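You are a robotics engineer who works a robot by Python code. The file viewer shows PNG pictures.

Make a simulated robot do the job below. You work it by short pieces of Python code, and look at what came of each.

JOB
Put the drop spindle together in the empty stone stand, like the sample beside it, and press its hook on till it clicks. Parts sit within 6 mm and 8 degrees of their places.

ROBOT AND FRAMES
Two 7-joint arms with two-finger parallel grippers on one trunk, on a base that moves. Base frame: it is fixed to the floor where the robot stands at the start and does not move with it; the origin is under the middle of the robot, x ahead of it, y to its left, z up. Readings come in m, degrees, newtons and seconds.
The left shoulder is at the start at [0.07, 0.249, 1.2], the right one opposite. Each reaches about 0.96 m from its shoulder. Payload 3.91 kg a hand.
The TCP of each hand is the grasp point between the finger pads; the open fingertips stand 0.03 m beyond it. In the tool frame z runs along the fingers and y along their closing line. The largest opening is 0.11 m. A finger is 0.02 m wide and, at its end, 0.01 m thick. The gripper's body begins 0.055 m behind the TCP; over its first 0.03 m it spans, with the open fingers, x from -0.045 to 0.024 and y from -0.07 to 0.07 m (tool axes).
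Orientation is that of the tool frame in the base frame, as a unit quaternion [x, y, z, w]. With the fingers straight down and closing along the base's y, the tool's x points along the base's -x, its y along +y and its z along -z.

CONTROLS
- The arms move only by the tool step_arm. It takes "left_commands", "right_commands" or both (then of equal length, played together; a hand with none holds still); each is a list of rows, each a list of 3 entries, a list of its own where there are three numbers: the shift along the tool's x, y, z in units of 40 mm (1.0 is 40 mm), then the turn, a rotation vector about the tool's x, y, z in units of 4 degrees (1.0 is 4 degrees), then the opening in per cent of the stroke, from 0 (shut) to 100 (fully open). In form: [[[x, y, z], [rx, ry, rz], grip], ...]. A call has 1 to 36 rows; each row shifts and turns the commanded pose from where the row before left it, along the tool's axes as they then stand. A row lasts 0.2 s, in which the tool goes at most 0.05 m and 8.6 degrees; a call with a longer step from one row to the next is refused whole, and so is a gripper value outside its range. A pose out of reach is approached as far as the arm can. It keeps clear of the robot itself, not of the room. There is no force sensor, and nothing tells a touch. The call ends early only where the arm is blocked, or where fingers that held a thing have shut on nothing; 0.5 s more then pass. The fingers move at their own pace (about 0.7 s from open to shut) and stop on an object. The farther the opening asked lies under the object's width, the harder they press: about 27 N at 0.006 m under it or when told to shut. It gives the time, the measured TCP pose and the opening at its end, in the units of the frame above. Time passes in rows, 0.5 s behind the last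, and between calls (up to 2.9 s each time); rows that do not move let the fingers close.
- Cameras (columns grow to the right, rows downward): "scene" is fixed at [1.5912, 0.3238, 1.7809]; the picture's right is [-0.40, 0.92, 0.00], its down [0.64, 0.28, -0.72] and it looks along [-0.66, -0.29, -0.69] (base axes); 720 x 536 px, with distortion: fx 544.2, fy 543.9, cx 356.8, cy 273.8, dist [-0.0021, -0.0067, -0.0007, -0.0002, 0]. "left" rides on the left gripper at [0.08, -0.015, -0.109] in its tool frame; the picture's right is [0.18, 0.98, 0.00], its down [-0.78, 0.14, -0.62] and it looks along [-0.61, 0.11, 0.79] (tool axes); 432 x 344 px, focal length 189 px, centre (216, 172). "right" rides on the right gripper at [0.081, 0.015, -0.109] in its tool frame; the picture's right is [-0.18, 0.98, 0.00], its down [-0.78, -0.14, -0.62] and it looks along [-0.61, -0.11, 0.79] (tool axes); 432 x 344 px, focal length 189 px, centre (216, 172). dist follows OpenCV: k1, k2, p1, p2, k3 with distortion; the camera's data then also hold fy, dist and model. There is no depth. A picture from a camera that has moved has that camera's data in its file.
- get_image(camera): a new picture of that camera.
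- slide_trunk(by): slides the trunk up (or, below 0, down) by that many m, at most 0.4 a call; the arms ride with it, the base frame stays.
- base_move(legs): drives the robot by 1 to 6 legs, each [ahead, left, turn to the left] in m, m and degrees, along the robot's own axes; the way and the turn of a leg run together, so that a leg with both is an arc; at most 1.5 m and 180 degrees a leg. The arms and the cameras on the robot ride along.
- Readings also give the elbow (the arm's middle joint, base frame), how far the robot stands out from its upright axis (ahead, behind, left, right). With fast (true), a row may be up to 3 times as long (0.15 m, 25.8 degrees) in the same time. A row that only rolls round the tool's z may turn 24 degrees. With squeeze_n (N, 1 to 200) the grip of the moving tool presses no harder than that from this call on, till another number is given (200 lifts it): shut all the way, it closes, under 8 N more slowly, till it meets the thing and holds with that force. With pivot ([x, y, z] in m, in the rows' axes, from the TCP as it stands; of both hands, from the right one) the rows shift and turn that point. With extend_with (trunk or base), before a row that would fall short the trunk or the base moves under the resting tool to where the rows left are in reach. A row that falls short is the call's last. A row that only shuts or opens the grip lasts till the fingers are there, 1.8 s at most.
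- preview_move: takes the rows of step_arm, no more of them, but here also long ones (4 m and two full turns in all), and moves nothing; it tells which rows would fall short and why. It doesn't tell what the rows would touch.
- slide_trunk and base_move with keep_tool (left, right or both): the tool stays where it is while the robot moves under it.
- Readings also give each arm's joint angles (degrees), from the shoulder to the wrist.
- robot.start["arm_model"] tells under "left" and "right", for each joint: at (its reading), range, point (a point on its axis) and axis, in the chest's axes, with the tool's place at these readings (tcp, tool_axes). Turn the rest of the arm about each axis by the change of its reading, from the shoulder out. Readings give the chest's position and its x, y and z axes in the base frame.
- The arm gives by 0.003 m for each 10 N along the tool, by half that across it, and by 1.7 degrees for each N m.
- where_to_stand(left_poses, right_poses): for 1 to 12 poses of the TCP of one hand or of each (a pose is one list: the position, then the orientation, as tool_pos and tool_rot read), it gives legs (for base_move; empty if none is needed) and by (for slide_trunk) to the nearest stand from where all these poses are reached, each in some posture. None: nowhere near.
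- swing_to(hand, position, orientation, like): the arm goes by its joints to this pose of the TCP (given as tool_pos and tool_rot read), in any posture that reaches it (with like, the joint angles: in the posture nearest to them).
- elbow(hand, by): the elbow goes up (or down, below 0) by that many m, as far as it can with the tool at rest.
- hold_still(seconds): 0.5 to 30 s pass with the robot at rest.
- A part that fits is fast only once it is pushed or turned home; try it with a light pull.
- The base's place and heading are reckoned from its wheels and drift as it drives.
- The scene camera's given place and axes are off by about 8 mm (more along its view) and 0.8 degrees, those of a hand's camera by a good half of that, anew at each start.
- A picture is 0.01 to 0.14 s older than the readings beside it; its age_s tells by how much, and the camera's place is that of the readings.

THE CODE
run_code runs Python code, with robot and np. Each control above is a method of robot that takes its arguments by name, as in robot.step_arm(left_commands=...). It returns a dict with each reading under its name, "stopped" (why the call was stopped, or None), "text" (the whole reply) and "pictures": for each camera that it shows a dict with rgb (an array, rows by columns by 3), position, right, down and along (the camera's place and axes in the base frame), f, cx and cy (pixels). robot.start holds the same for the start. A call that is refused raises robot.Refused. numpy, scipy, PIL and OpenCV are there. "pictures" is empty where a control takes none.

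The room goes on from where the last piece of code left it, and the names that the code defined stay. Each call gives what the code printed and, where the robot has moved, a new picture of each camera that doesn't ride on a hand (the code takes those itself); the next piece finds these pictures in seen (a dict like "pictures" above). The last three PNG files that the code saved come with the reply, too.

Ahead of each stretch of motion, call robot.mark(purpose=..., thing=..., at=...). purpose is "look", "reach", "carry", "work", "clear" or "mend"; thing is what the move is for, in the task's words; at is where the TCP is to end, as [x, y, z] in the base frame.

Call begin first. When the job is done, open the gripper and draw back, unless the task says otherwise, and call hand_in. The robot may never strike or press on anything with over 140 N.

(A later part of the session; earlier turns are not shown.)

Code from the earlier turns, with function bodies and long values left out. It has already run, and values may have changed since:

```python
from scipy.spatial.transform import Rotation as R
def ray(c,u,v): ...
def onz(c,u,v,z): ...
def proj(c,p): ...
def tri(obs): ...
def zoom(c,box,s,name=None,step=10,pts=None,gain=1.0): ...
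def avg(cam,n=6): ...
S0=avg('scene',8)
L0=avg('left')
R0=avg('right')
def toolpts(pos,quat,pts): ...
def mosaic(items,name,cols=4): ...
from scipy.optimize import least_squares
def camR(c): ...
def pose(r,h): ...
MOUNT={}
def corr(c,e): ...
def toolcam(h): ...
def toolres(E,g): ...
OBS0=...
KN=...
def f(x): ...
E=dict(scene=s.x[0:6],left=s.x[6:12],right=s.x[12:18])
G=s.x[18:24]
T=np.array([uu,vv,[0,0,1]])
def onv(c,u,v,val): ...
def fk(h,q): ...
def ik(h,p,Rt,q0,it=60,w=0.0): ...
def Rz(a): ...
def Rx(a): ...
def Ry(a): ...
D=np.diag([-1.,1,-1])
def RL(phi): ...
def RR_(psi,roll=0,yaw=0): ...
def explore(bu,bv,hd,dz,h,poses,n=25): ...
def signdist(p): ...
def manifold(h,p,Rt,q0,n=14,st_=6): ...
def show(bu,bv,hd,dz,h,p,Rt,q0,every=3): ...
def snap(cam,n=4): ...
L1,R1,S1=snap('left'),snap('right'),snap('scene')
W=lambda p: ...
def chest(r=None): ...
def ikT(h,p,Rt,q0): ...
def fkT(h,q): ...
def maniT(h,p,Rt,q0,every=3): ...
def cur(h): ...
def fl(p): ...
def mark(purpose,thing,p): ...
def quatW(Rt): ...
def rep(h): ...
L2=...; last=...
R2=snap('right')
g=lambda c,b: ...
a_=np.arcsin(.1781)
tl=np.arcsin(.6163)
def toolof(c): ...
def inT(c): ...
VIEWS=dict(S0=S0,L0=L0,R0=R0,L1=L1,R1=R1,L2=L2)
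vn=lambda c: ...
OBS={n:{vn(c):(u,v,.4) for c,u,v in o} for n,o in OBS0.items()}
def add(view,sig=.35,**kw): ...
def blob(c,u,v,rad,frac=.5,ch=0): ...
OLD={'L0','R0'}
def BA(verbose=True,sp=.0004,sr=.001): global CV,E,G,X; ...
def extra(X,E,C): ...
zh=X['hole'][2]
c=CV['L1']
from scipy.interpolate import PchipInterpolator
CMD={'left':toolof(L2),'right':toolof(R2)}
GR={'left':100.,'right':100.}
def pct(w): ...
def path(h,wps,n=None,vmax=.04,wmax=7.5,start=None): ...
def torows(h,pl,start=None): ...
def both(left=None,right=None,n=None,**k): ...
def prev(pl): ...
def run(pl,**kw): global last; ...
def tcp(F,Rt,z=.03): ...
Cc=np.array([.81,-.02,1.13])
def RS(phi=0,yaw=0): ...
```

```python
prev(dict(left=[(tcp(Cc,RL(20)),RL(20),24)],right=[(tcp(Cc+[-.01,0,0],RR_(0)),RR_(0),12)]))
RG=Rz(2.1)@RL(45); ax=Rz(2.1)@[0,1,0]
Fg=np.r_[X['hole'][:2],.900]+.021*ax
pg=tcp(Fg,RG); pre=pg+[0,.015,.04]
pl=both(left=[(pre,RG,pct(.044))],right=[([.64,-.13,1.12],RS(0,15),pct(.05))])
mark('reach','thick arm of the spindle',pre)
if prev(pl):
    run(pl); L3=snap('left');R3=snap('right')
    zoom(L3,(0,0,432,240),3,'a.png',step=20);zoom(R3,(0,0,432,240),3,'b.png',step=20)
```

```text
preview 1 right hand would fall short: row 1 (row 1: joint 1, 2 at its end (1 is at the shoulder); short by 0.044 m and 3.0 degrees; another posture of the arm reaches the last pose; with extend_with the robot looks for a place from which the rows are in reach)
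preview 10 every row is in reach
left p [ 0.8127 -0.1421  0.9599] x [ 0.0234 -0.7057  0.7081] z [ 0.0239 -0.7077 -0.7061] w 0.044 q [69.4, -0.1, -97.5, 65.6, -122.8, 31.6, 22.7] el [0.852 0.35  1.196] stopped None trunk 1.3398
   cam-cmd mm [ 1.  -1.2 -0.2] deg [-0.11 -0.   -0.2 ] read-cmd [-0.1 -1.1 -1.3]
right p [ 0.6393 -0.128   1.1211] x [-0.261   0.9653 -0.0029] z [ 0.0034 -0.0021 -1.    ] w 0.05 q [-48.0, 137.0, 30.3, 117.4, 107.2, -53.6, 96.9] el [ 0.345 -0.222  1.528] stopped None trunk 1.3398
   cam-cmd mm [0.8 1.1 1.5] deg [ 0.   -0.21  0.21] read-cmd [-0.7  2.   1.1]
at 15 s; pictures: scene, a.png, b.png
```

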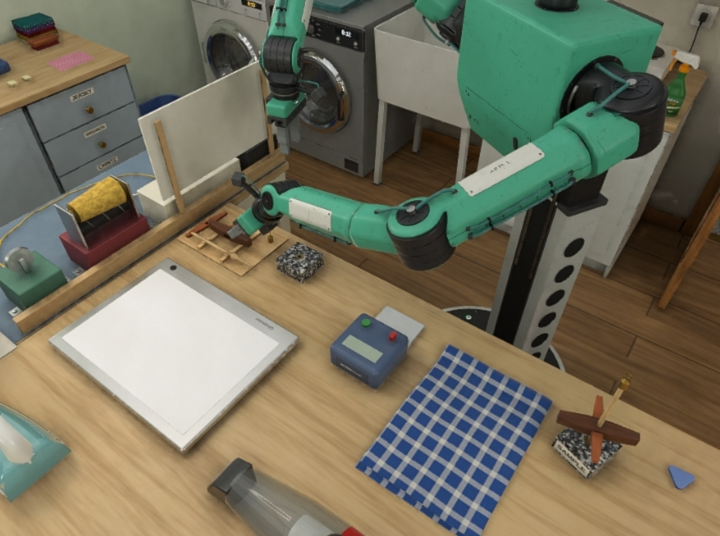

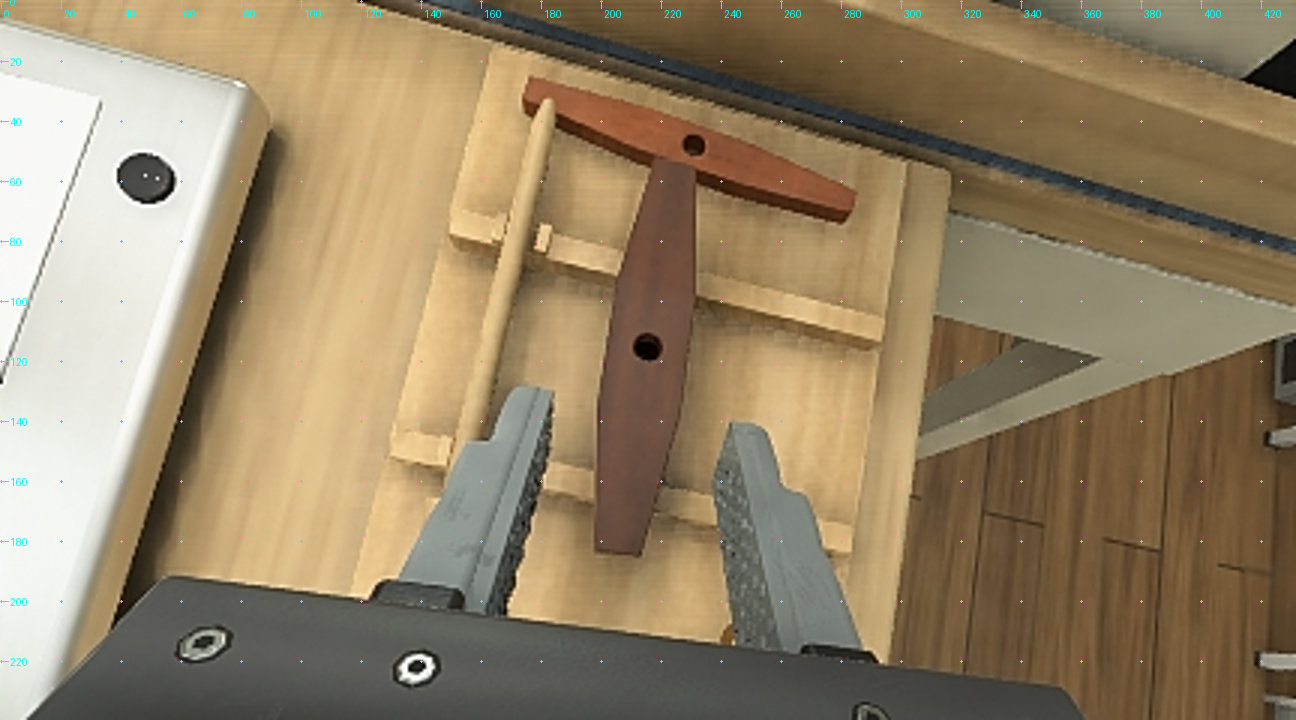

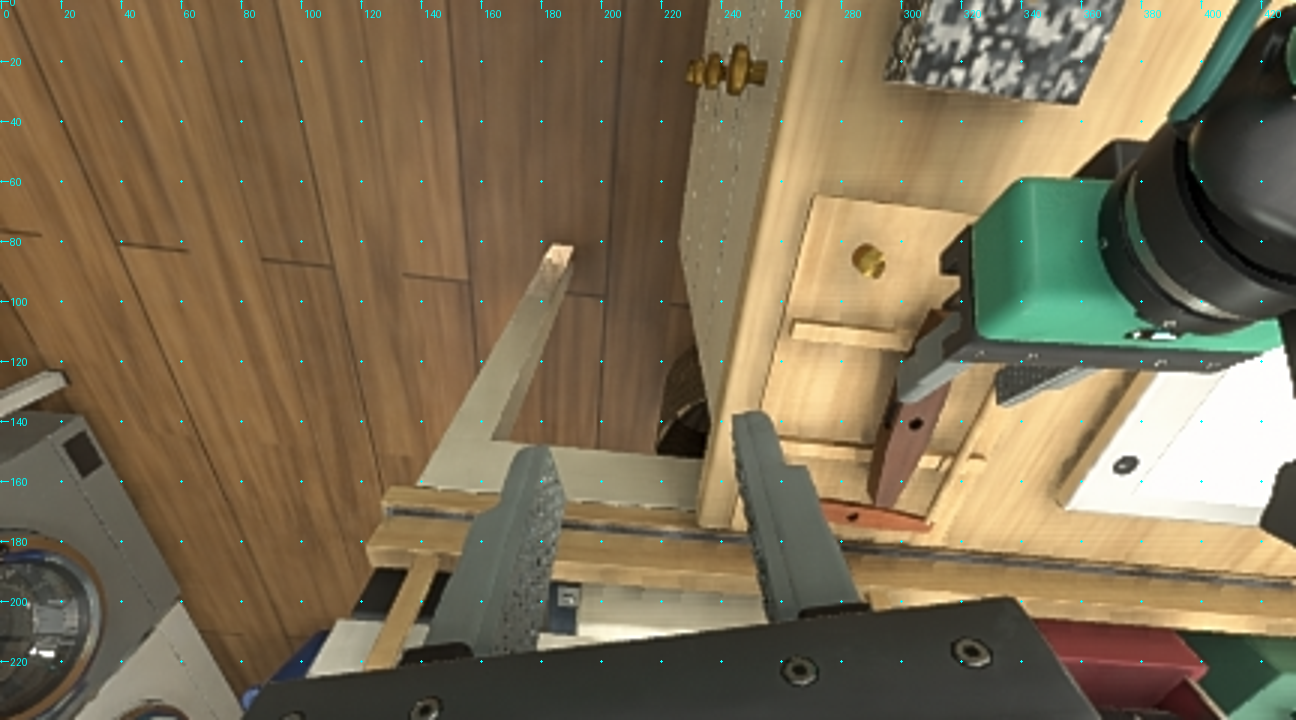

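```python
VIEWS.update(L3=L3,R3=R3)
zoom(L3,(145,5,320,125),8,'a.png')
zoom(L3,(120,100,300,215),8,'b.png')
zoom(R3,(255,15,390,190),7,'c.png')
```

```text
at 15 s; pictures: a.png, b.png, c.png
```

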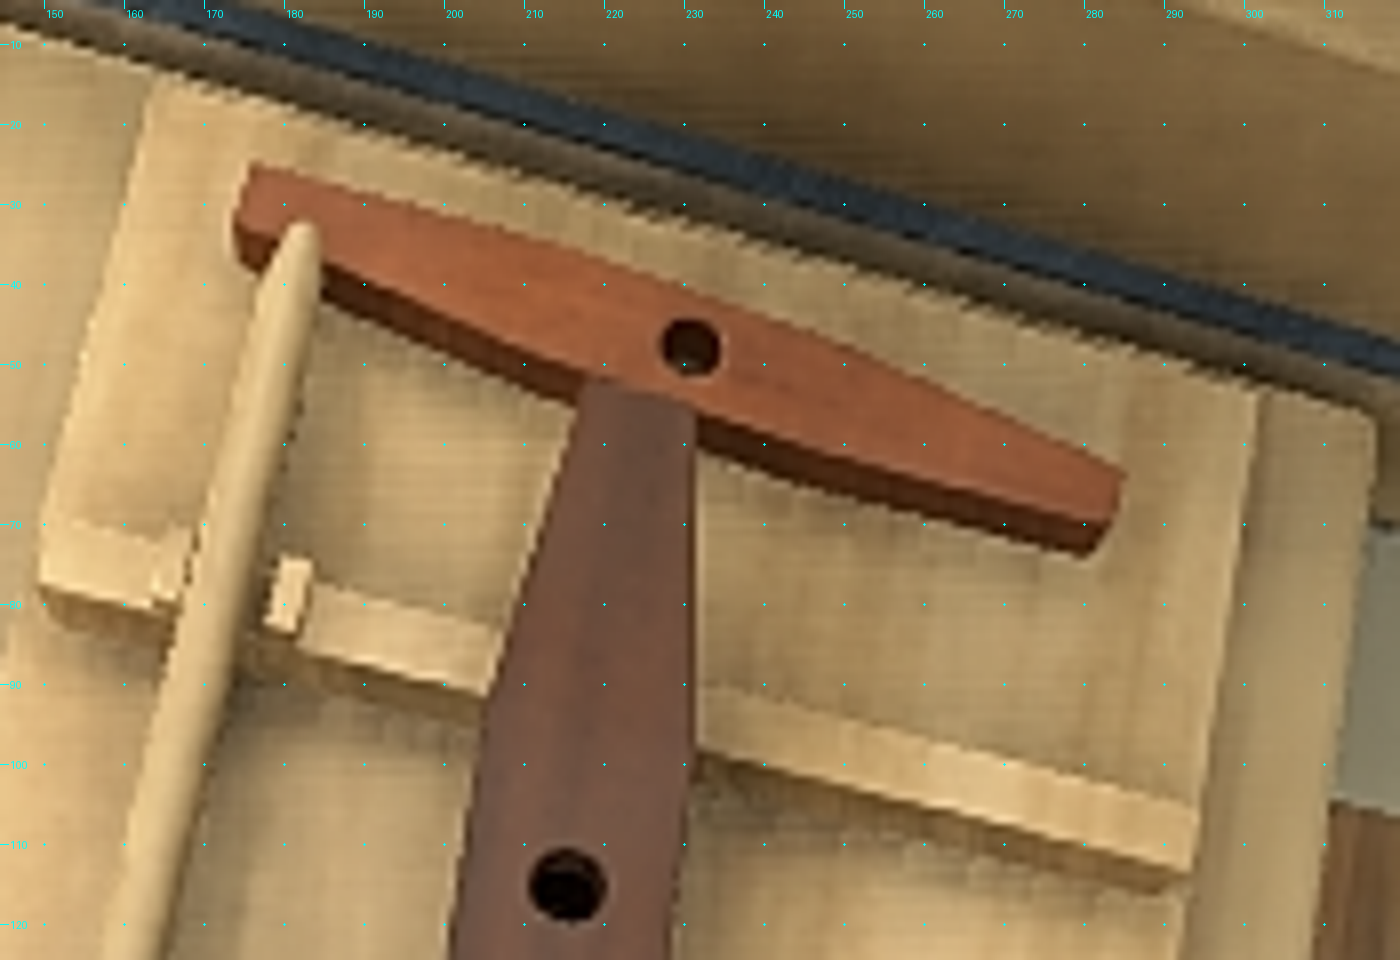

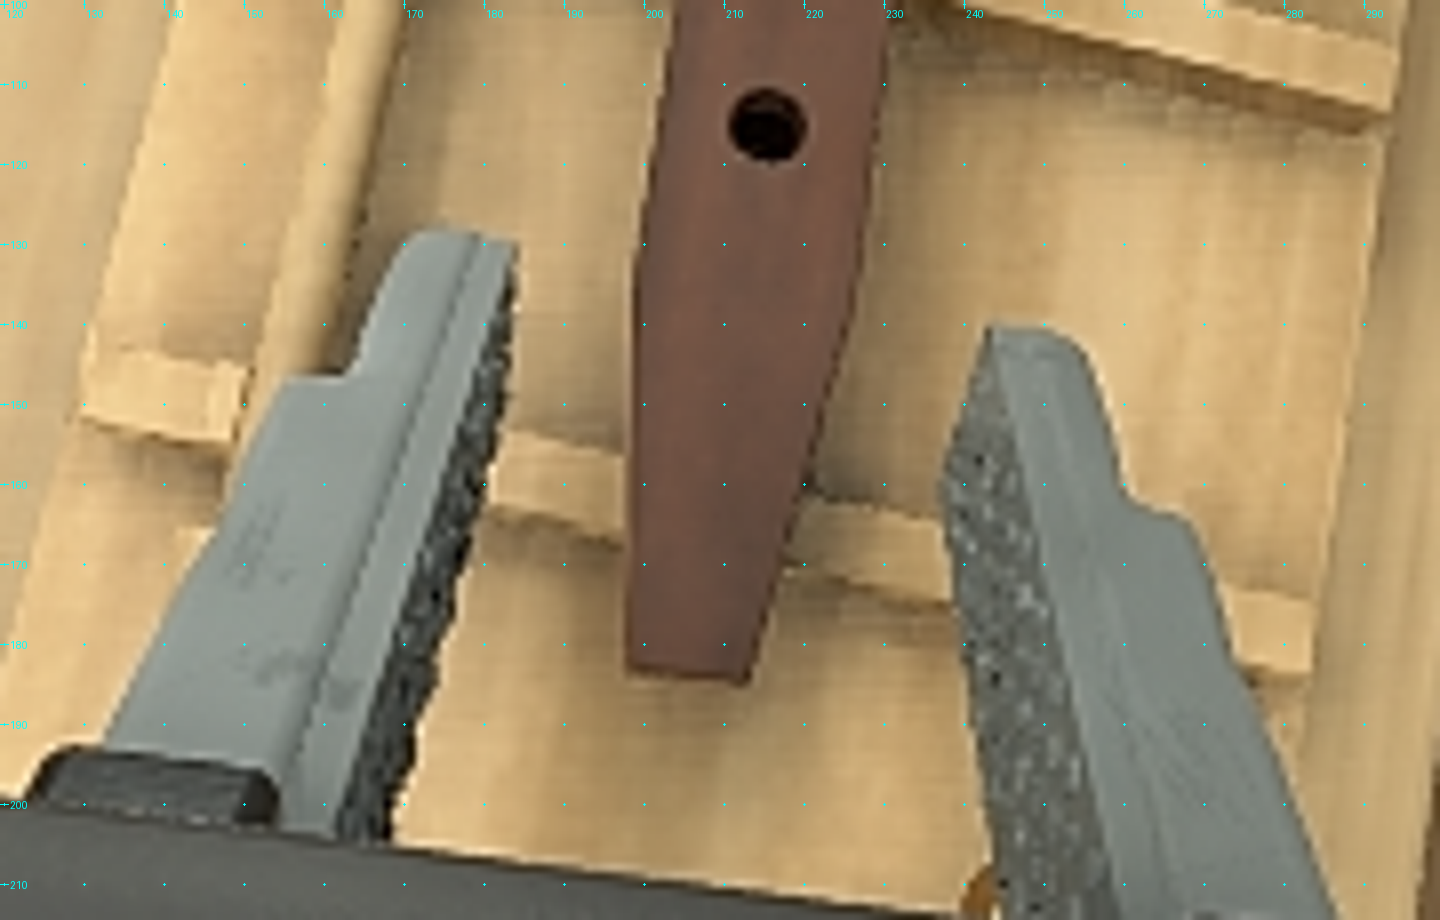

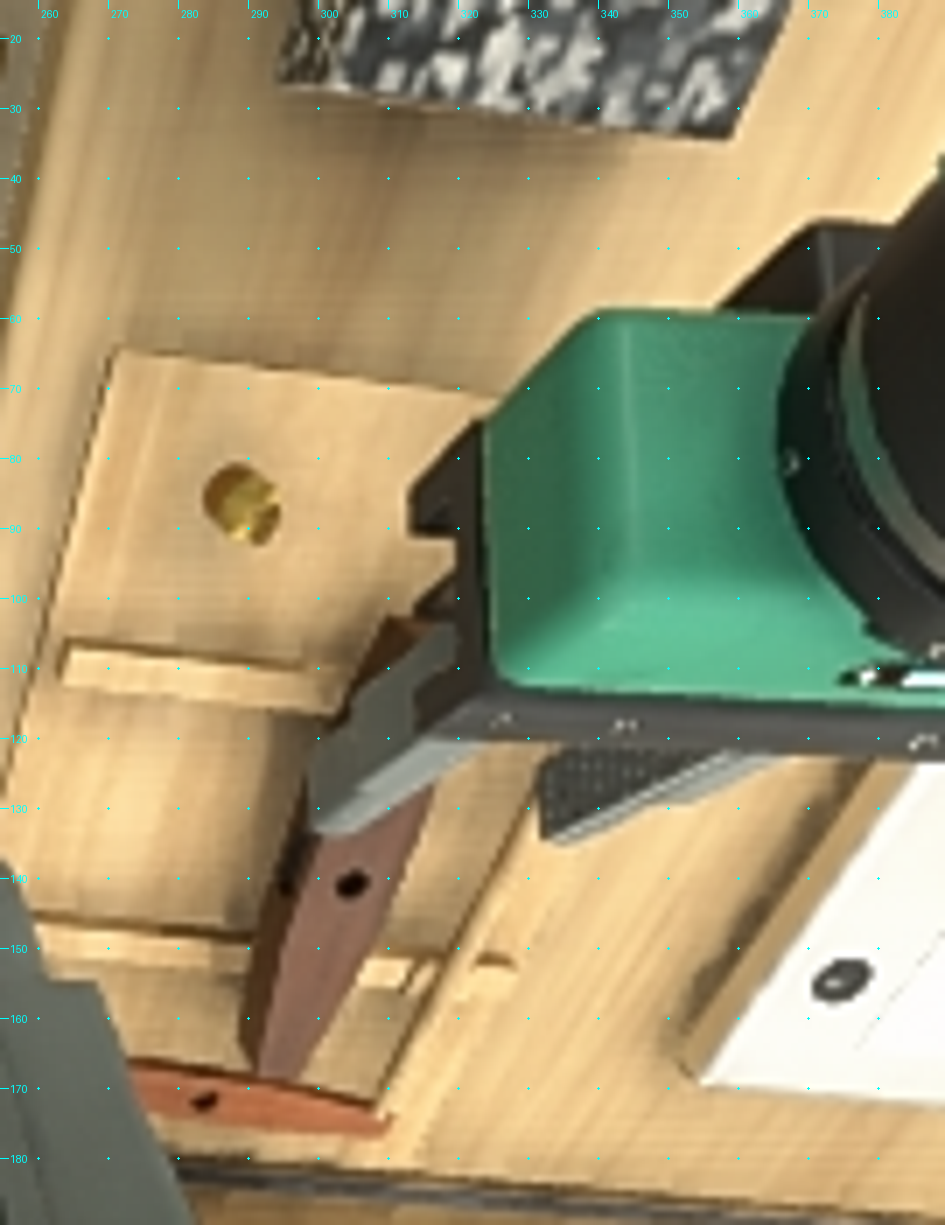

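```python
add('L3',hole=blob(L3,215.4,115.2,6.5),thinhole=blob(L3,230.8,47.8,5.2),dot=blob(L3,48.3,58.7,13),rail1=(294,109.5,.5),rail2=(283.5,179.2,.5),
    tA=(197.4,183.6),tB=(212.9,185.4),tC=(217.7,51.6),tD=(231.1,54.4),n1=(285.4,63.3),n2=(283.5,70.1),n3=(280.7,74.6),railb1=(149,77.2),railb2=(129.3,151.6),stop=(182.2,32.5,.6))
add('L2',tA=(211.3,85.2),tB=(221.3,86.4),tC=(219.8,4.3,.6),n1=(267.7,16.3),n2=(266.3,21),n3=(264.3,24.3),railb1=(175,24),railb2=(165,71.5),rail1=(274.7,46.5,.5))
add('L1',n1=(63.3,72.2,.5),stop=(93,112.2,.6))
add('S0',stop=(190.3,232,.6))
for k in ('S0','L0','R0','L1','R1'):
    for n in ('rail1','rail2'): OBS[n].pop(k,None)
add('R3',hole=blob(R3,304.8,140.8,3.5),thinhole=(283.7,171.9),dot=blob(R3,374.8,154.4,6.5),trayA=(271.2,64.3),st4=(358.9,34.6),rail2=(263.6,109.8,.5))
BA()
print(toolof(L3))
```

```text
blob 215.42 115.37 d 8.95
blob 230.96 47.87 d 7.25
blob 48.17 59.03 d 16.71
blob 304.84 140.93 d 4.02
blob 374.81 154.57 d 6.98
cost 37.296014720681114 122 {'scene': array([ 0.0053,  0.0007, -0.0121, -0.0107,  0.0076, -0.0002]), 'left': array([ 0.0034, -0.0008,  0.0117, -0.002 , -0.0019, -0.0064]), 'right': array([ 0.0018, -0.0041, -0.0012,  0.0019, -0.0021, -0.0016])} [ 0.0097  0.0295  0.0231 -0.0632  0.0454  0.0249] [-0.0042  0.0061 -0.0161]
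sd [0.0002 0.0005 0.0005 0.0013 0.0012 0.0009 0.0003 0.0005 0.0006 0.0015
 0.0012 0.0009]
L0 [-0.1  0.  -0.2  0.2 -0.5  0.1]
R0 [ 0.1 -0.  -0.  -0.1  0.1 -0.2]
L1 [-0.2  0.1  0.  -0.2 -0.3 -0.8]
R1 [ 0.   0.  -0.   0.1  0.   0.1]
L2 [-0.2 -0.1  0.2  0.1 -0.2  0.3]
L3 [ 0.   0.1 -0.1 -0.1  0.1 -0.8]
R3 [-0.1 -0.1 -0.1  0.2 -0.3  0.2]
hole [ 0.8147 -0.1992  0.9156] [0.3 0.5 0.8] {'S0': [-0.0, 0.1], 'L0': [-0.0, 0.0], 'R0': [0.1, 0.2], 'L1': [0.1, 0.0], 'L2': [-0.0, 0.0], 'L3': [0.1, -0.1], 'R3': [0.1, -0.0]}
trayA [ 0.7272 -0.0852  0.8839] [0.4 0.5 1.1] {'S0': [0.1, 0.0], 'L0': [-0.2, -0.1], 'L1': [-0.1, 0.2], 'R1': [0.1, 0.2], 'L2': [-0.0, 0.1], 'R3': [-0.1, -0.1]}
rail1 [ 0.7279 -0.2351  0.894 ] [1.4 2.1 2.9] {'L3': [0.3, -0.1], 'L2': [-0.4, 0.1]}
rail2 [ 0.7303 -0.1552  0.8933] [0.6 0.7 1.4] {'L2': [0.2, -0.0], 'L3': [-0.0, -0.1], 'R3': [0.1, -0.2]}
card1 [0.7782 0.2429 0.8847] [1.4 1.1 1.4] {'S0': [-0.1, 0.2], 'L0': [-0.5, 0.0], 'R0': [0.4, -0.2]}
card2 [0.7791 0.3409 0.8832] [1.7 1.2 1.7] {'S0': [-0.0, 0.0], 'L0': [0.1, -0.0]}
green [0.8884 0.2612 0.9454] [1.6 1.1 1.3] {'S0': [0.3, -0.1], 'L0': [-0.1, 0.3], 'R0': [-0.3, -0.1]}
dot [ 0.9784 -0.2252  0.9008] [0.6 0.7 0.9] {'S0': [-0.1, -0.1], 'L0': [-0.2, -0.0], 'L2': [-0.0, -0.0], 'L3': [-0.0, 0.1], 'R3': [-0.1, 0.1]}
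chalk [0.8212 0.8776 0.8797] [3.1 2.7 2.3] {'S0': [-0.0, 0.0], 'L0': [0.0, 0.0]}
cloth [0.7947 0.4085 0.8844] [1.9 1.4 1.7] {'S0': [-0.3, 0.0], 'L0': [0.5, -0.0]}
k1 [ 0.6961 -0.0362  0.7166] [1.4 1.2 2.7] {'L0': [-0.1, 0.2], 'R0': [0.0, -0.2]}
k2 [ 0.6958 -0.0367  0.5278] [1.7 1.4 4.2] {'L0': [-0.0, 0.0], 'R0': [0.0, -0.0]}
k3 [ 0.697  -0.0367  0.3348] [2.2 1.6 6.3] {'L0': [0.1, -0.2], 'R0': [-0.0, 0.3]}
k4 [ 0.6983 -0.0375  0.1469] [2.5 1.9 8.7] {'L0': [0.1, -0.2], 'R0': [-0.0, 0.3]}
railc [ 0.4517 -0.3309  0.9173] [1.2 1.4 2.1] {'S0': [-0.3, 0.0], 'R0': [0.1, -0.1]}
whitebox [ 0.6092 -0.3556  0.9591] [1.2 1.2 1.5] {'S0': [0.1, 0.0], 'R0': [-0.1, 0.0]}
stand [0.7889 0.0035 0.9147] [0.4 0.4 1. ] {'S0': [0.0, -0.0], 'L1': [0.0, -0.0], 'R1': [0.0, -0.0], 'L2': [-0.0, -0.1]}
thinhole [ 0.8097 -0.2906  0.8931] [0.4 0.9 1.2] {'S0': [0.2, 0.2], 'L1': [0.1, 0.2], 'R1': [-0.1, -0.1], 'L3': [0.0, -0.0], 'R3': [0.1, -0.0]}
trayB [ 0.8952 -0.0886  0.8843] [0.6 0.9 1.5] {'S0': [0.1, 0.0], 'L2': [-0.0, -0.1]}
st1 [ 0.7484 -0.0357  0.9137] [0.8 0.9 2.5] {'S0': [-0.4, -0.3], 'L1': [-0.4, -0.2], 'L2': [-0.3, 0.2]}
st2 [0.7508 0.0462 0.9132] [0.9 1.3 2.4] {'S0': [0.5, 0.7], 'L1': [-0.9, 0.3], 'R1': [0.7, -1.3]}
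st4 [ 0.8278 -0.0367  0.9138] [0.5 0.5 1.1] {'S0': [-0.3, -0.1], 'L1': [0.1, 0.1], 'R1': [-0.2, 0.3], 'L2': [0.1, -0.1], 'R3': [-0.1, -0.3]}
st3 [0.8302 0.0441 0.9131] [0.9 0.9 2.5] {'L1': [0.1, -0.1], 'R1': [-0.1, 0.3]}
tA [ 0.8201 -0.1333  0.9166] [0.4 0.6 1.3] {'L3': [-0.1, -0.0], 'L2': [0.1, 0.0]}
tB [ 0.8063 -0.1341  0.9173] [0.4 0.6 1.3] {'L3': [-0.0, -0.0], 'L2': [0.0, 0.0]}
tC [ 0.8237 -0.2654  0.9133] [0.5 3.3 3.8] {'L3': [-0.2, -0.0], 'L2': [1.2, 0.1]}
n1 [ 0.7445 -0.2889  0.8926] [1.  2.3 2.6] {'L3': [-0.0, 0.2], 'L2': [-0.2, -0.2], 'L1': [-0.4, -0.5]}
n2 [ 0.7446 -0.2823  0.8899] [1.1 2.5 2.8] {'L3': [-0.0, 0.0], 'L2': [0.1, -0.0]}
n3 [ 0.7468 -0.2769  0.8885] [1.1 2.4 2.7] {'L3': [-0.1, 0.0], 'L2': [0.2, -0.0]}
railb1 [ 0.8882 -0.2338  0.8945] [0.8 1.5 2.2] {'L3': [-0.1, -0.1], 'L2': [0.2, 0.1]}
railb2 [ 0.8903 -0.1538  0.8944] [0.6 0.7 1.6] {'L3': [-0.1, -0.0], 'L2': [0.1, 0.0]}
stop [ 0.8638 -0.2892  0.8985] [0.7 2.1 2.3] {'L3': [0.2, -0.1], 'L1': [0.2, 0.6], 'S0': [0.2, 0.1]}
(array([ 0.8138, -0.1423,  0.961 ]), array([[ 0.0234, -0.9995,  0.0234],
       [-0.7054, -0.0331, -0.7081],
       [ 0.7084,  0.    , -0.7058]]))
at 15 s; pictures: none, as the robot has not moved
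```

```python
c=CV['L3']; cs=[onz(c,*OBS[n]['L3'][:2],.9158) for n in ('tA','tB','tC','tD')]; print(cs,np.mean(cs,0))
d=(cs[0]+cs[1]-cs[2]-cs[3])/2; yaw=np.degrees(np.arctan2(-d[0],d[1])); print(yaw,np.linalg.norm(d))
def anchor(*hs):
    for h in hs or ('left','right'): CMD[h]=toolof(snap(h,1))
anchor()
RG=Rz(yaw)@RL(45); ax=Rz(yaw)@[0,1,0]; H0=np.r_[X['hole'][:2],.9158]
Fg=np.r_[H0[:2],.901]+.0235*ax; pg=tcp(Fg,RG)
mark('reach','thick arm of the spindle',pg)
pl=both(left=[(pg,RG,pct(.040))],vmax=.02); pl['left'].append((pg,RG,0))
run(pl); L4=snap('left');R4=snap('right')
zoom(L4,(130,10,330,215),5,'a.png');zoom(R4,(255,70,390,190),7,'b.png')
```

```text
[array([ 0.82  , -0.1334,  0.9158]), array([ 0.8062, -0.1342,  0.9158]), array([ 0.8235, -0.2633,  0.9158]), array([ 0.8101, -0.2639,  0.9158])] [ 0.8149 -0.1987  0.9158]
1.631794759297661 0.12992509733999608
left p [ 0.8147 -0.1537  0.923 ] x [ 0.0179 -0.7125  0.7015] z [ 0.0235 -0.7011 -0.7127] w 0.0246 q [66.4, -3.8, -98.5, 57.6, -120.2, 28.3, 17.4] el [0.827 0.335 1.181] stopped None trunk 1.3399
   cam-cmd mm [ 0.1  1.3 -0.8] deg [ 0.31 -0.2   0.14] read-cmd [1.2 0.8 0.8]
at 16 s; pictures: scene, a.png, b.png
```

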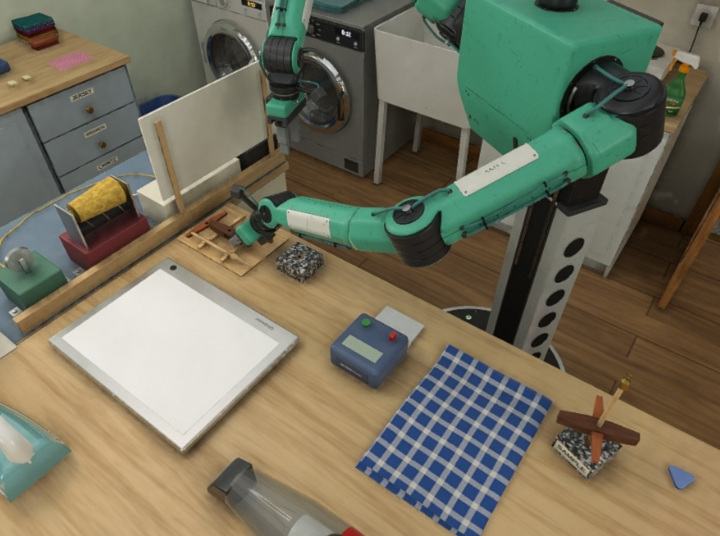

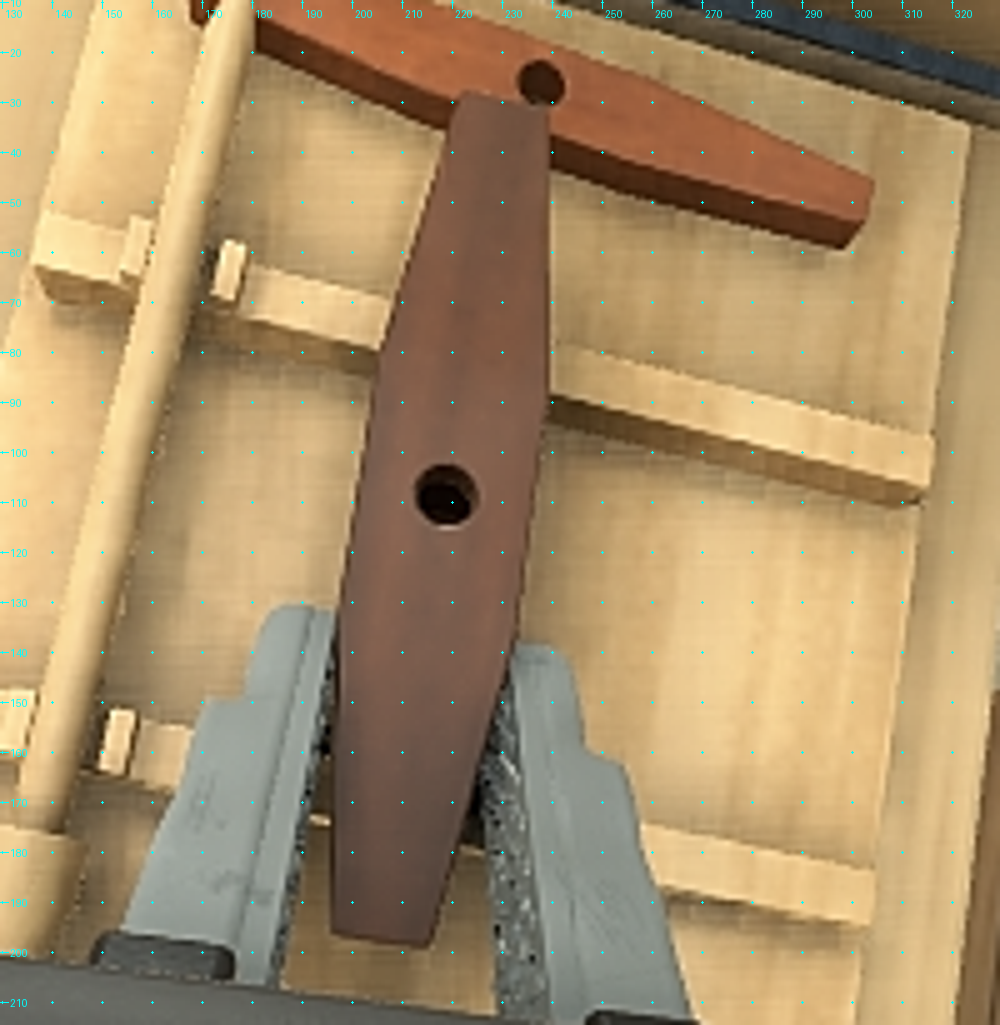

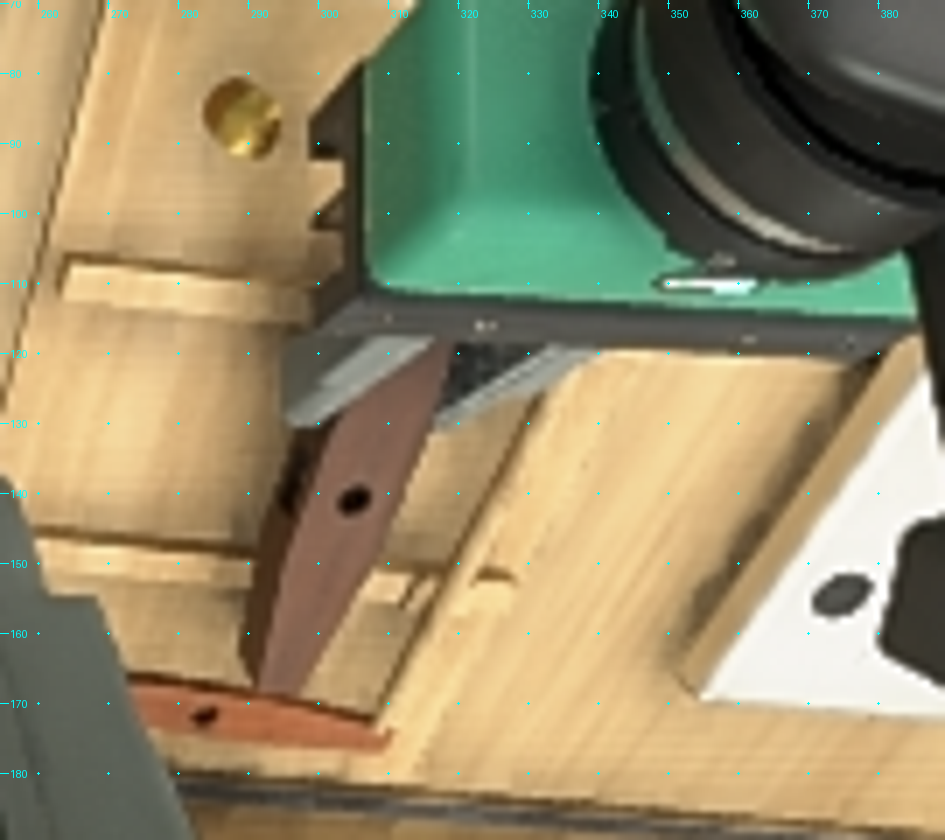

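```python
VIEWS.update(L4=L4)
add('L4',thinhole=(237.8,26,.25),n1=(304.8,45.6),n2=(303,53.5),n3=(298.6,59.4),railb1=(135.6,62),rail1=(316.2,101.6,.5),rail2=(303.8,189,.5))
BA(False)
for n in ['hole','stand','thinhole','n1','n2','n3','rail1','rail2','railb1','railb2','trayA','stop']: print(n,X[n])
def cT(c): return inT(corr(c,E[c['cam']]))
c=cT(L4); hb=blob(L4,219,108.4,8.5); H1=onz(c,hb[0],hb[1],.9158); print(H1)
print(tri([(c,hb[0],hb[1]),(cT(R4),*blob(R4,305,141,3.5)[:2])]))
cs=[onz(c,*uv,.9158) for uv in [(195.4,196.6),(215.6,199.2),(221,27.2),(239.2,31)]]; print(cs,np.mean(cs,0))
d=(cs[0]+cs[1]-cs[2]-cs[3])/2; yaw=np.degrees(np.arctan2(-d[0],d[1])); print(yaw,np.linalg.norm(d))
pL,RLt=toolof(L4); THICK=(RLt.T@(H1-pL),RLt.T@Rz(yaw)); print(THICK)
# shaft axis from L4/L3
for cc,uvs in ((cT(L4),[(172,10),(180.5,12),(147,100),(157,102),(133.3,168),(143.3,170),(138,176)]),(cT(L3),[(176.7,40),(184.3,41),(158,120),(166,121),(182.2,32.3)]),(cT(L2),[(171.7,122),(174.5,77),(184.7,79),(171.8,107),(177.2,108)])):
    print([np.round(onz(cc,*uv,.898),4).tolist() for uv in uvs])
```

```text
cost 42.27122889891512 136 {'scene': array([ 0.0051,  0.0007, -0.012 , -0.0107,  0.0078, -0.0003]), 'left': array([ 0.0034, -0.0009,  0.0117, -0.002 , -0.0019, -0.0064]), 'right': array([ 0.0018, -0.0042, -0.0011,  0.0021, -0.0022, -0.0016])} [ 0.0097  0.0296  0.0231 -0.0631  0.0455  0.0249] [-0.0042  0.0063 -0.0161]
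sd [0.0002 0.0004 0.0005 0.0013 0.0012 0.0008 0.0003 0.0005 0.0005 0.0015
 0.0012 0.0009]
hole [ 0.8146 -0.199   0.9154]
stand [0.7888 0.0036 0.9145]
thinhole [ 0.8096 -0.2906  0.8926]
n1 [ 0.7444 -0.2886  0.8924]
n2 [ 0.7451 -0.2805  0.8917]
n3 [ 0.7467 -0.2767  0.8883]
rail1 [ 0.7275 -0.2356  0.893 ]
rail2 [ 0.7303 -0.155   0.8929]
railb1 [ 0.8881 -0.234   0.8933]
railb2 [ 0.8901 -0.1536  0.8942]
trayA [ 0.7271 -0.0851  0.8837]
stop [ 0.8637 -0.2891  0.8982]
blob 218.55 108.57 d 11.77
[ 0.8152 -0.1978  0.9158]
blob 305.18 141.05 d 3.97
(array([ 0.8152, -0.1985,  0.9159]), [0.7, 0.7])
[array([ 0.8205, -0.1335,  0.9158]), array([ 0.8067, -0.134 ,  0.9158]), array([ 0.8238, -0.2614,  0.9158]), array([ 0.8098, -0.2621,  0.9158])] [ 0.8152 -0.1978  0.9158]
1.4296665618430564 0.12806641998701282
(array([ 0.0278, -0.0002,  0.0354]), array([[ 0.0016, -0.7108,  0.7034],
       [-1.    , -0.0059, -0.0037],
       [ 0.0068, -0.7034, -0.7108]]))
[[0.8667, -0.2827, 0.898], [0.8596, -0.283, 0.898], [0.8706, -0.2009, 0.898], [0.8628, -0.201, 0.898], [0.8695, -0.1465, 0.898], [0.8621, -0.1463, 0.898], [0.8649, -0.1412, 0.898]]
[[0.8679, -0.2797, 0.898], [0.8601, -0.2807, 0.898], [0.8692, -0.1899, 0.898], [0.8615, -0.1905, 0.898], [0.8641, -0.29, 0.898]]
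[[0.8677, -0.0778, 0.898], [0.8747, -0.146, 0.898], [0.8598, -0.1461, 0.898], [0.8711, -0.0999, 0.898], [0.8634, -0.0999, 0.898]]
at 16 s; pictures: none, as the robot has not moved
```

```python
qr=last['right_joint angles']; print(qr)
print('now');maniT('right',*CMD['right'],qr)
print('shaft');maniT('right',[.865,-.2,.92],RS(),qr);
print('preshaft');maniT('right',[.865,-.2,.98],RS(),qr);
seq=[([.865,-.2,.98],RS(),30),([.865,-.2,.92],RS(),30),([.865,-.18,1.05],RS(),30),([.77,.004,1.07],RR_(90,0,-10),30),([.77,.004,1.0],RR_(90,0,-10),30),([.70,.004,1.0],RR_(90,0,-10),30),([.75,-.28,.97],RR_(25),30),([.75,-.28,.915],RR_(25),30)]
seq=[(np.array(p),Rt,g_) for p,Rt,g_ in seq]
prev(dict(right=seq))
```

```text
[-48.0, 137.0, 30.3, 117.4, 107.2, -53.6, 96.9]
now
   right [-43. 147.  19. 116. 118. -42.  89.] el [ 0.39 -0.18  1.58] sign [0.415 0.353 0.302 0.26  0.23 ]
   right [-53. 132.  37. 116. 103. -59.  98.] el [ 0.34 -0.24  1.5 ] sign [0.337 0.283 0.252 0.235 0.23 ]
shaft
preshaft
preview 8 right hand would fall short: row 1, 2, 3, 4, 5, 6, 7, 8 (row 1: joint 1, 2 at its end (1 is at the shoulder); short by 0.143 m and 8.0 degrees; another posture of the arm reaches the last pose; with extend_with the robot looks for a place from which the rows are in reach)
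at 16 s; pictures: scene
```

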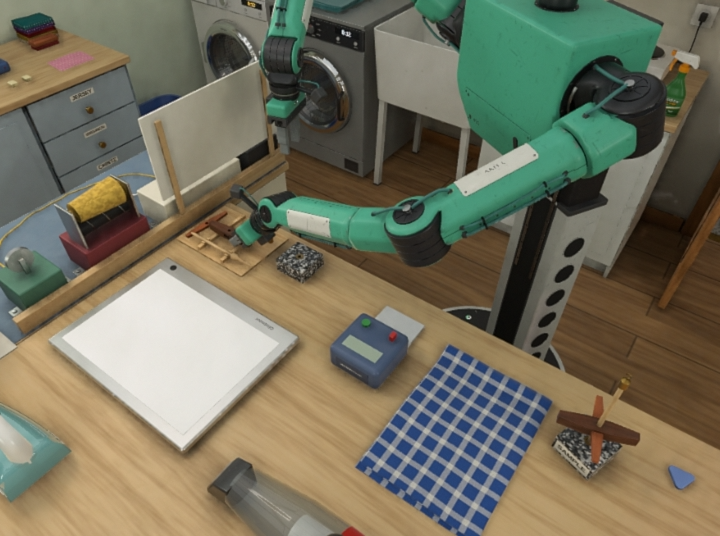

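```python
GP=np.array([[x,y,z] for x in (-.024,.024) for y in (-.056,.056) for z in (-.055,-.11)]+[[-.045,y,z] for y in (-.02,.02) for z in (-.055,-.11)]+[[x,y,.03] for x in (-.01,.01) for y in (-.035,.035)]+[[.11,y,-.11] for y in (-.03,.06)])
q0=np.array(qr)
for tp in ([.865,-.17,1.02],[.84,-.12,1.08],[.80,-.08,1.15]):
    o,B=chest(); ms=manifold('right',B.T@(W(tp)-o),B.T@T.T@RS(),[87,19,-120,70,105,-57,87])
    for q1 in ms[1:14:3]:
        tr=[fkT('right',q0+(q1-q0)*s_) for s_ in np.linspace(0,1,21)]
        pp=np.array([t[0] for t in tr]); a=pp[0];b=pp[-1]; tt=np.clip((pp-a)@(b-a)/((b-a)@(b-a)),0,1); dev=np.linalg.norm(pp-a-tt[:,None]*(b-a),axis=1).max()
        print(tp,np.round(q1),'dev %.2f zmin %.2f vmin %.2f grip-sign %.3f fore-sign %.3f'%(dev,pp[:,2].min(),pp[:,1].min(),min(signdist(t[0]+GP@t[1].T).min() for t in tr),min(signdist(np.linspace(t[2][3],t[2][5],8)).min() for t in tr)),np.round(pp[[5,10,15]],2).tolist())
```

```text
[0.865, -0.17, 1.02] [ 104.   16. -144.   67.  129.  -54.   89.] dev 0.29 zmin 0.88 vmin -0.33 grip-sign 0.000 fore-sign 0.008 [[0.47, -0.33, 1.1], [0.52, -0.26, 0.93], [0.72, -0.11, 0.88]]
[0.865, -0.17, 1.02] [  95.   24. -122.   67.  107.  -65.   96.] dev 0.31 zmin 0.90 vmin -0.36 grip-sign 0.000 fore-sign 0.001 [[0.48, -0.35, 1.13], [0.5, -0.32, 0.97], [0.7, -0.19, 0.91]]
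[0.865, -0.17, 1.02] [ 83.  28. -97.  67.  88. -77.  98.] dev 0.32 zmin 0.92 vmin -0.38 grip-sign 0.000 fore-sign 0.000 [[0.49, -0.35, 1.15], [0.47, -0.36, 1.0], [0.67, -0.25, 0.92]]
[0.865, -0.17, 1.02] [ 69.  27. -72.  67.  70. -90.  96.] dev 0.34 zmin 0.94 vmin -0.40 grip-sign 0.000 fore-sign 0.000 [[0.51, -0.36, 1.16], [0.46, -0.4, 1.03], [0.64, -0.3, 0.94]]
[0.865, -0.17, 1.02] [  58.   21.  -48.   67.   51. -101.   89.] dev 0.36 zmin 0.94 vmin -0.42 grip-sign 0.000 fore-sign 0.000 [[0.52, -0.37, 1.18], [0.45, -0.42, 1.05], [0.62, -0.34, 0.94]]
[0.84, -0.12, 1.08] [ 114.   18. -143.   81.  127.  -54.   99.] dev 0.25 zmin 0.96 vmin -0.31 grip-sign 0.000 fore-sign 0.015 [[0.48, -0.31, 1.12], [0.56, -0.23, 0.98], [0.74, -0.06, 0.97]]
[0.84, -0.12, 1.08] [ 103.   27. -122.   81.  107.  -67.  106.] dev 0.27 zmin 0.97 vmin -0.33 grip-sign 0.000 fore-sign 0.000 [[0.49, -0.32, 1.14], [0.52, -0.28, 1.01], [0.71, -0.15, 0.98]]
[0.84, -0.12, 1.08] [ 88.  32. -98.  81.  90. -81. 108.] dev 0.28 zmin 0.99 vmin -0.35 grip-sign 0.000 fore-sign 0.000 [[0.5, -0.33, 1.16], [0.49, -0.32, 1.04], [0.68, -0.21, 0.99]]
[0.84, -0.12, 1.08] [ 73.  31. -73.  81.  74. -95. 106.] dev 0.30 zmin 0.99 vmin -0.36 grip-sign 0.000 fore-sign 0.000 [[0.51, -0.33, 1.17], [0.48, -0.35, 1.06], [0.65, -0.25, 0.99]]
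[0.84, -0.12, 1.08] [  60.   24.  -50.   81.   57. -108.  100.] dev 0.31 zmin 0.99 vmin -0.38 grip-sign 0.000 fore-sign 0.000 [[0.51, -0.34, 1.17], [0.47, -0.37, 1.07], [0.63, -0.28, 0.99]]
[0.8, -0.08, 1.15] [ 124.   21. -142.   94.  126.  -56.  105.] dev 0.22 zmin 1.03 vmin -0.29 grip-sign 0.000 fore-sign 0.023 [[0.49, -0.29, 1.14], [0.58, -0.2, 1.04], [0.74, -0.03, 1.06]]
[0.8, -0.08, 1.15] [ 112.   31. -121.   94.  108.  -70.  114.] dev 0.24 zmin 1.04 vmin -0.31 grip-sign 0.000 fore-sign 0.027 [[0.5, -0.3, 1.16], [0.54, -0.25, 1.06], [0.71, -0.12, 1.06]]
[0.8, -0.08, 1.15] [ 95.  36. -98.  94.  94. -85. 117.] dev 0.25 zmin 1.05 vmin -0.32 grip-sign 0.000 fore-sign 0.035 [[0.5, -0.3, 1.17], [0.51, -0.29, 1.08], [0.67, -0.17, 1.06]]
[0.8, -0.08, 1.15] [  78.   35.  -73.   94.   81. -100.  116.] dev 0.26 zmin 1.05 vmin -0.32 grip-sign 0.000 fore-sign 0.044 [[0.51, -0.3, 1.17], [0.49, -0.31, 1.09], [0.64, -0.21, 1.06]]
[0.8, -0.08, 1.15] [  63.   28.  -51.   94.   66. -115.  112.] dev 0.27 zmin 1.05 vmin -0.33 grip-sign 0.000 fore-sign 0.043 [[0.51, -0.31, 1.17], [0.48, -0.32, 1.09], [0.62, -0.23, 1.05]]
at 16 s; pictures: none, as the robot has not moved
```

```python
res=[]
for tp in ([.64,-.13,1.12],[.64,-.06,1.14],[.64,0,1.16],[.70,-.06,1.16],[.70,-.06,1.22],[.60,-.04,1.12],[.60,-.04,1.2],[.66,-.1,1.22],[.66,-.03,1.25]):
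  for Rt,nm_ in ((RS(0,15),'15'),(RS(0,45),'45')):
    o,B=chest(); ms=manifold('right',B.T@(W(tp)-o),B.T@T.T@Rt,[110,35,-120,115,105,-75,110])
    for q1 in ms[::2]:
        tr=[fkT('right',q0+(q1-q0)*s_) for s_ in np.linspace(0,1,17)]
        pp=np.array([t[0] for t in tr]); a=pp[0];b=pp[-1]; tt=np.clip((pp-a)@(b-a)/((b-a)@(b-a)),0,1); dev=np.linalg.norm(pp-a-tt[:,None]*(b-a),axis=1).max()
        res.append((min(signdist(t[0]+GP@t[1].T).min() for t in tr),min(signdist(np.linspace(t[2][3],t[2][5],8)).min() for t in tr),dev,min(a[2],b[2])-pp[:,2].min(),tp,nm_,np.round(q1),np.round(pp[[4,8,12]],2).tolist()))
for r_ in sorted([r_ for r_ in res if r_[2]<.2 and r_[3]<.05],key=lambda r:-r[0])[:25]: print(np.round(r_[:4],3),*r_[4:])
```

```text
[0.062 0.154 0.197 0.   ] [0.6, -0.04, 1.2] 45 [  65.   52.  -51.  130.   90. -114.   88.] [[0.51, -0.23, 1.18], [0.47, -0.21, 1.16], [0.53, -0.13, 1.15]]
[0.059 0.157 0.198 0.   ] [0.6, -0.04, 1.2] 15 [  67.   52.  -53.  130.   90. -112.  118.] [[0.51, -0.23, 1.18], [0.47, -0.21, 1.16], [0.53, -0.13, 1.15]]
[0.043 0.133 0.193 0.   ] [0.6, -0.04, 1.2] 45 [ 145.   41. -147.  130.  115.  -57.   76.] [[0.49, -0.24, 1.17], [0.55, -0.14, 1.13], [0.63, 0.0, 1.16]]
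[0.041 0.133 0.193 0.   ] [0.6, -0.04, 1.2] 15 [ 145.   41. -147.  130.  115.  -57.  106.] [[0.49, -0.24, 1.17], [0.55, -0.14, 1.13], [0.63, 0.0, 1.16]]
[0.038 0.115 0.179 0.016] [0.64, 0, 1.16] 45 [ 139.   27. -147.  127.  116.  -46.   81.] [[0.5, -0.24, 1.15], [0.59, -0.11, 1.11], [0.67, 0.07, 1.14]]
[0.036 0.115 0.18  0.017] [0.64, 0, 1.16] 15 [ 138.   28. -146.  127.  115.  -47.  112.] [[0.5, -0.24, 1.15], [0.59, -0.11, 1.11], [0.67, 0.06, 1.14]]
[0.036 0.118 0.187 0.017] [0.64, 0, 1.16] 45 [ 132.   35. -138.  127.  109.  -55.   86.] [[0.5, -0.24, 1.16], [0.56, -0.14, 1.11], [0.65, 0.03, 1.13]]
[0.035 0.127 0.195 0.016] [0.64, 0, 1.16] 45 [ 121.   42. -125.  127.  102.  -67.   90.] [[0.5, -0.25, 1.16], [0.53, -0.17, 1.11], [0.63, -0.02, 1.13]]
[0.035 0.121 0.189 0.016] [0.64, 0, 1.16] 15 [ 129.   38. -134.  127.  106.  -59.  118.] [[0.5, -0.25, 1.16], [0.55, -0.15, 1.11], [0.65, 0.01, 1.13]]
[0.035 0.113 0.189 0.   ] [0.66, -0.03, 1.25] 45 [ 148.   30. -146.  120.  130.  -57.   67.] [[0.5, -0.25, 1.17], [0.59, -0.14, 1.14], [0.68, 0.03, 1.19]]
[0.034 0.128 0.198 0.016] [0.64, 0, 1.16] 15 [ 117.   44. -119.  127.  100.  -71.  121.] [[0.5, -0.25, 1.17], [0.52, -0.18, 1.11], [0.62, -0.04, 1.12]]
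[0.033 0.119 0.198 0.039] [0.6, -0.04, 1.12] 45 [ 131.   42. -145.  131.   99.  -53.   85.] [[0.49, -0.25, 1.15], [0.53, -0.15, 1.08], [0.62, -0.0, 1.09]]
[0.033 0.112 0.188 0.   ] [0.66, -0.03, 1.25] 15 [ 149.   29. -147.  120.  131.  -56.   96.] [[0.5, -0.25, 1.17], [0.59, -0.13, 1.14], [0.68, 0.03, 1.19]]
[0.032 0.118 0.196 0.04 ] [0.6, -0.04, 1.12] 15 [ 132.   41. -147.  131.  100.  -52.  114.] [[0.49, -0.25, 1.15], [0.54, -0.15, 1.08], [0.62, 0.0, 1.09]]
[0.032 0.126 0.198 0.   ] [0.66, -0.03, 1.25] 45 [ 140.   38. -134.  120.  120.  -67.   75.] [[0.5, -0.26, 1.18], [0.56, -0.17, 1.14], [0.66, -0.02, 1.19]]
[0.029 0.125 0.197 0.   ] [0.66, -0.03, 1.25] 15 [ 141.   37. -136.  120.  122.  -65.  104.] [[0.5, -0.25, 1.18], [0.57, -0.17, 1.14], [0.67, -0.02, 1.19]]
[0.024 0.101 0.199 0.042] [0.64, -0.06, 1.14] 45 [ 134.   37. -147.  123.  109.  -52.   76.] [[0.49, -0.26, 1.15], [0.55, -0.16, 1.08], [0.65, -0.01, 1.1]]
[0.023 0.101 0.199 0.042] [0.64, -0.06, 1.14] 15 [ 134.   37. -147.  123.  109.  -52.  106.] [[0.49, -0.26, 1.15], [0.55, -0.16, 1.08], [0.65, -0.01, 1.1]]
[0.018 0.083 0.198 0.017] [0.7, -0.06, 1.22] 45 [ 141.   28. -147.  113.  128.  -55.   63.] [[0.5, -0.26, 1.16], [0.59, -0.16, 1.11], [0.7, 0.0, 1.15]]
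[0.016 0.083 0.198 0.017] [0.7, -0.06, 1.22] 15 [ 141.   28. -147.  113.  128.  -55.   93.] [[0.5, -0.26, 1.16], [0.59, -0.16, 1.11], [0.7, 0.0, 1.15]]
[0.015 0.075 0.199 0.045] [0.7, -0.06, 1.16] 45 [ 134.   28. -147.  113.  121.  -51.   69.] [[0.5, -0.26, 1.15], [0.58, -0.16, 1.08], [0.69, 0.01, 1.1]]
[0.014 0.075 0.199 0.045] [0.7, -0.06, 1.16] 15 [ 134.   28. -147.  114.  120.  -51.   99.] [[0.5, -0.26, 1.15], [0.58, -0.16, 1.08], [0.69, 0.0, 1.1]]
at 16 s; pictures: none, as the robot has not moved
```

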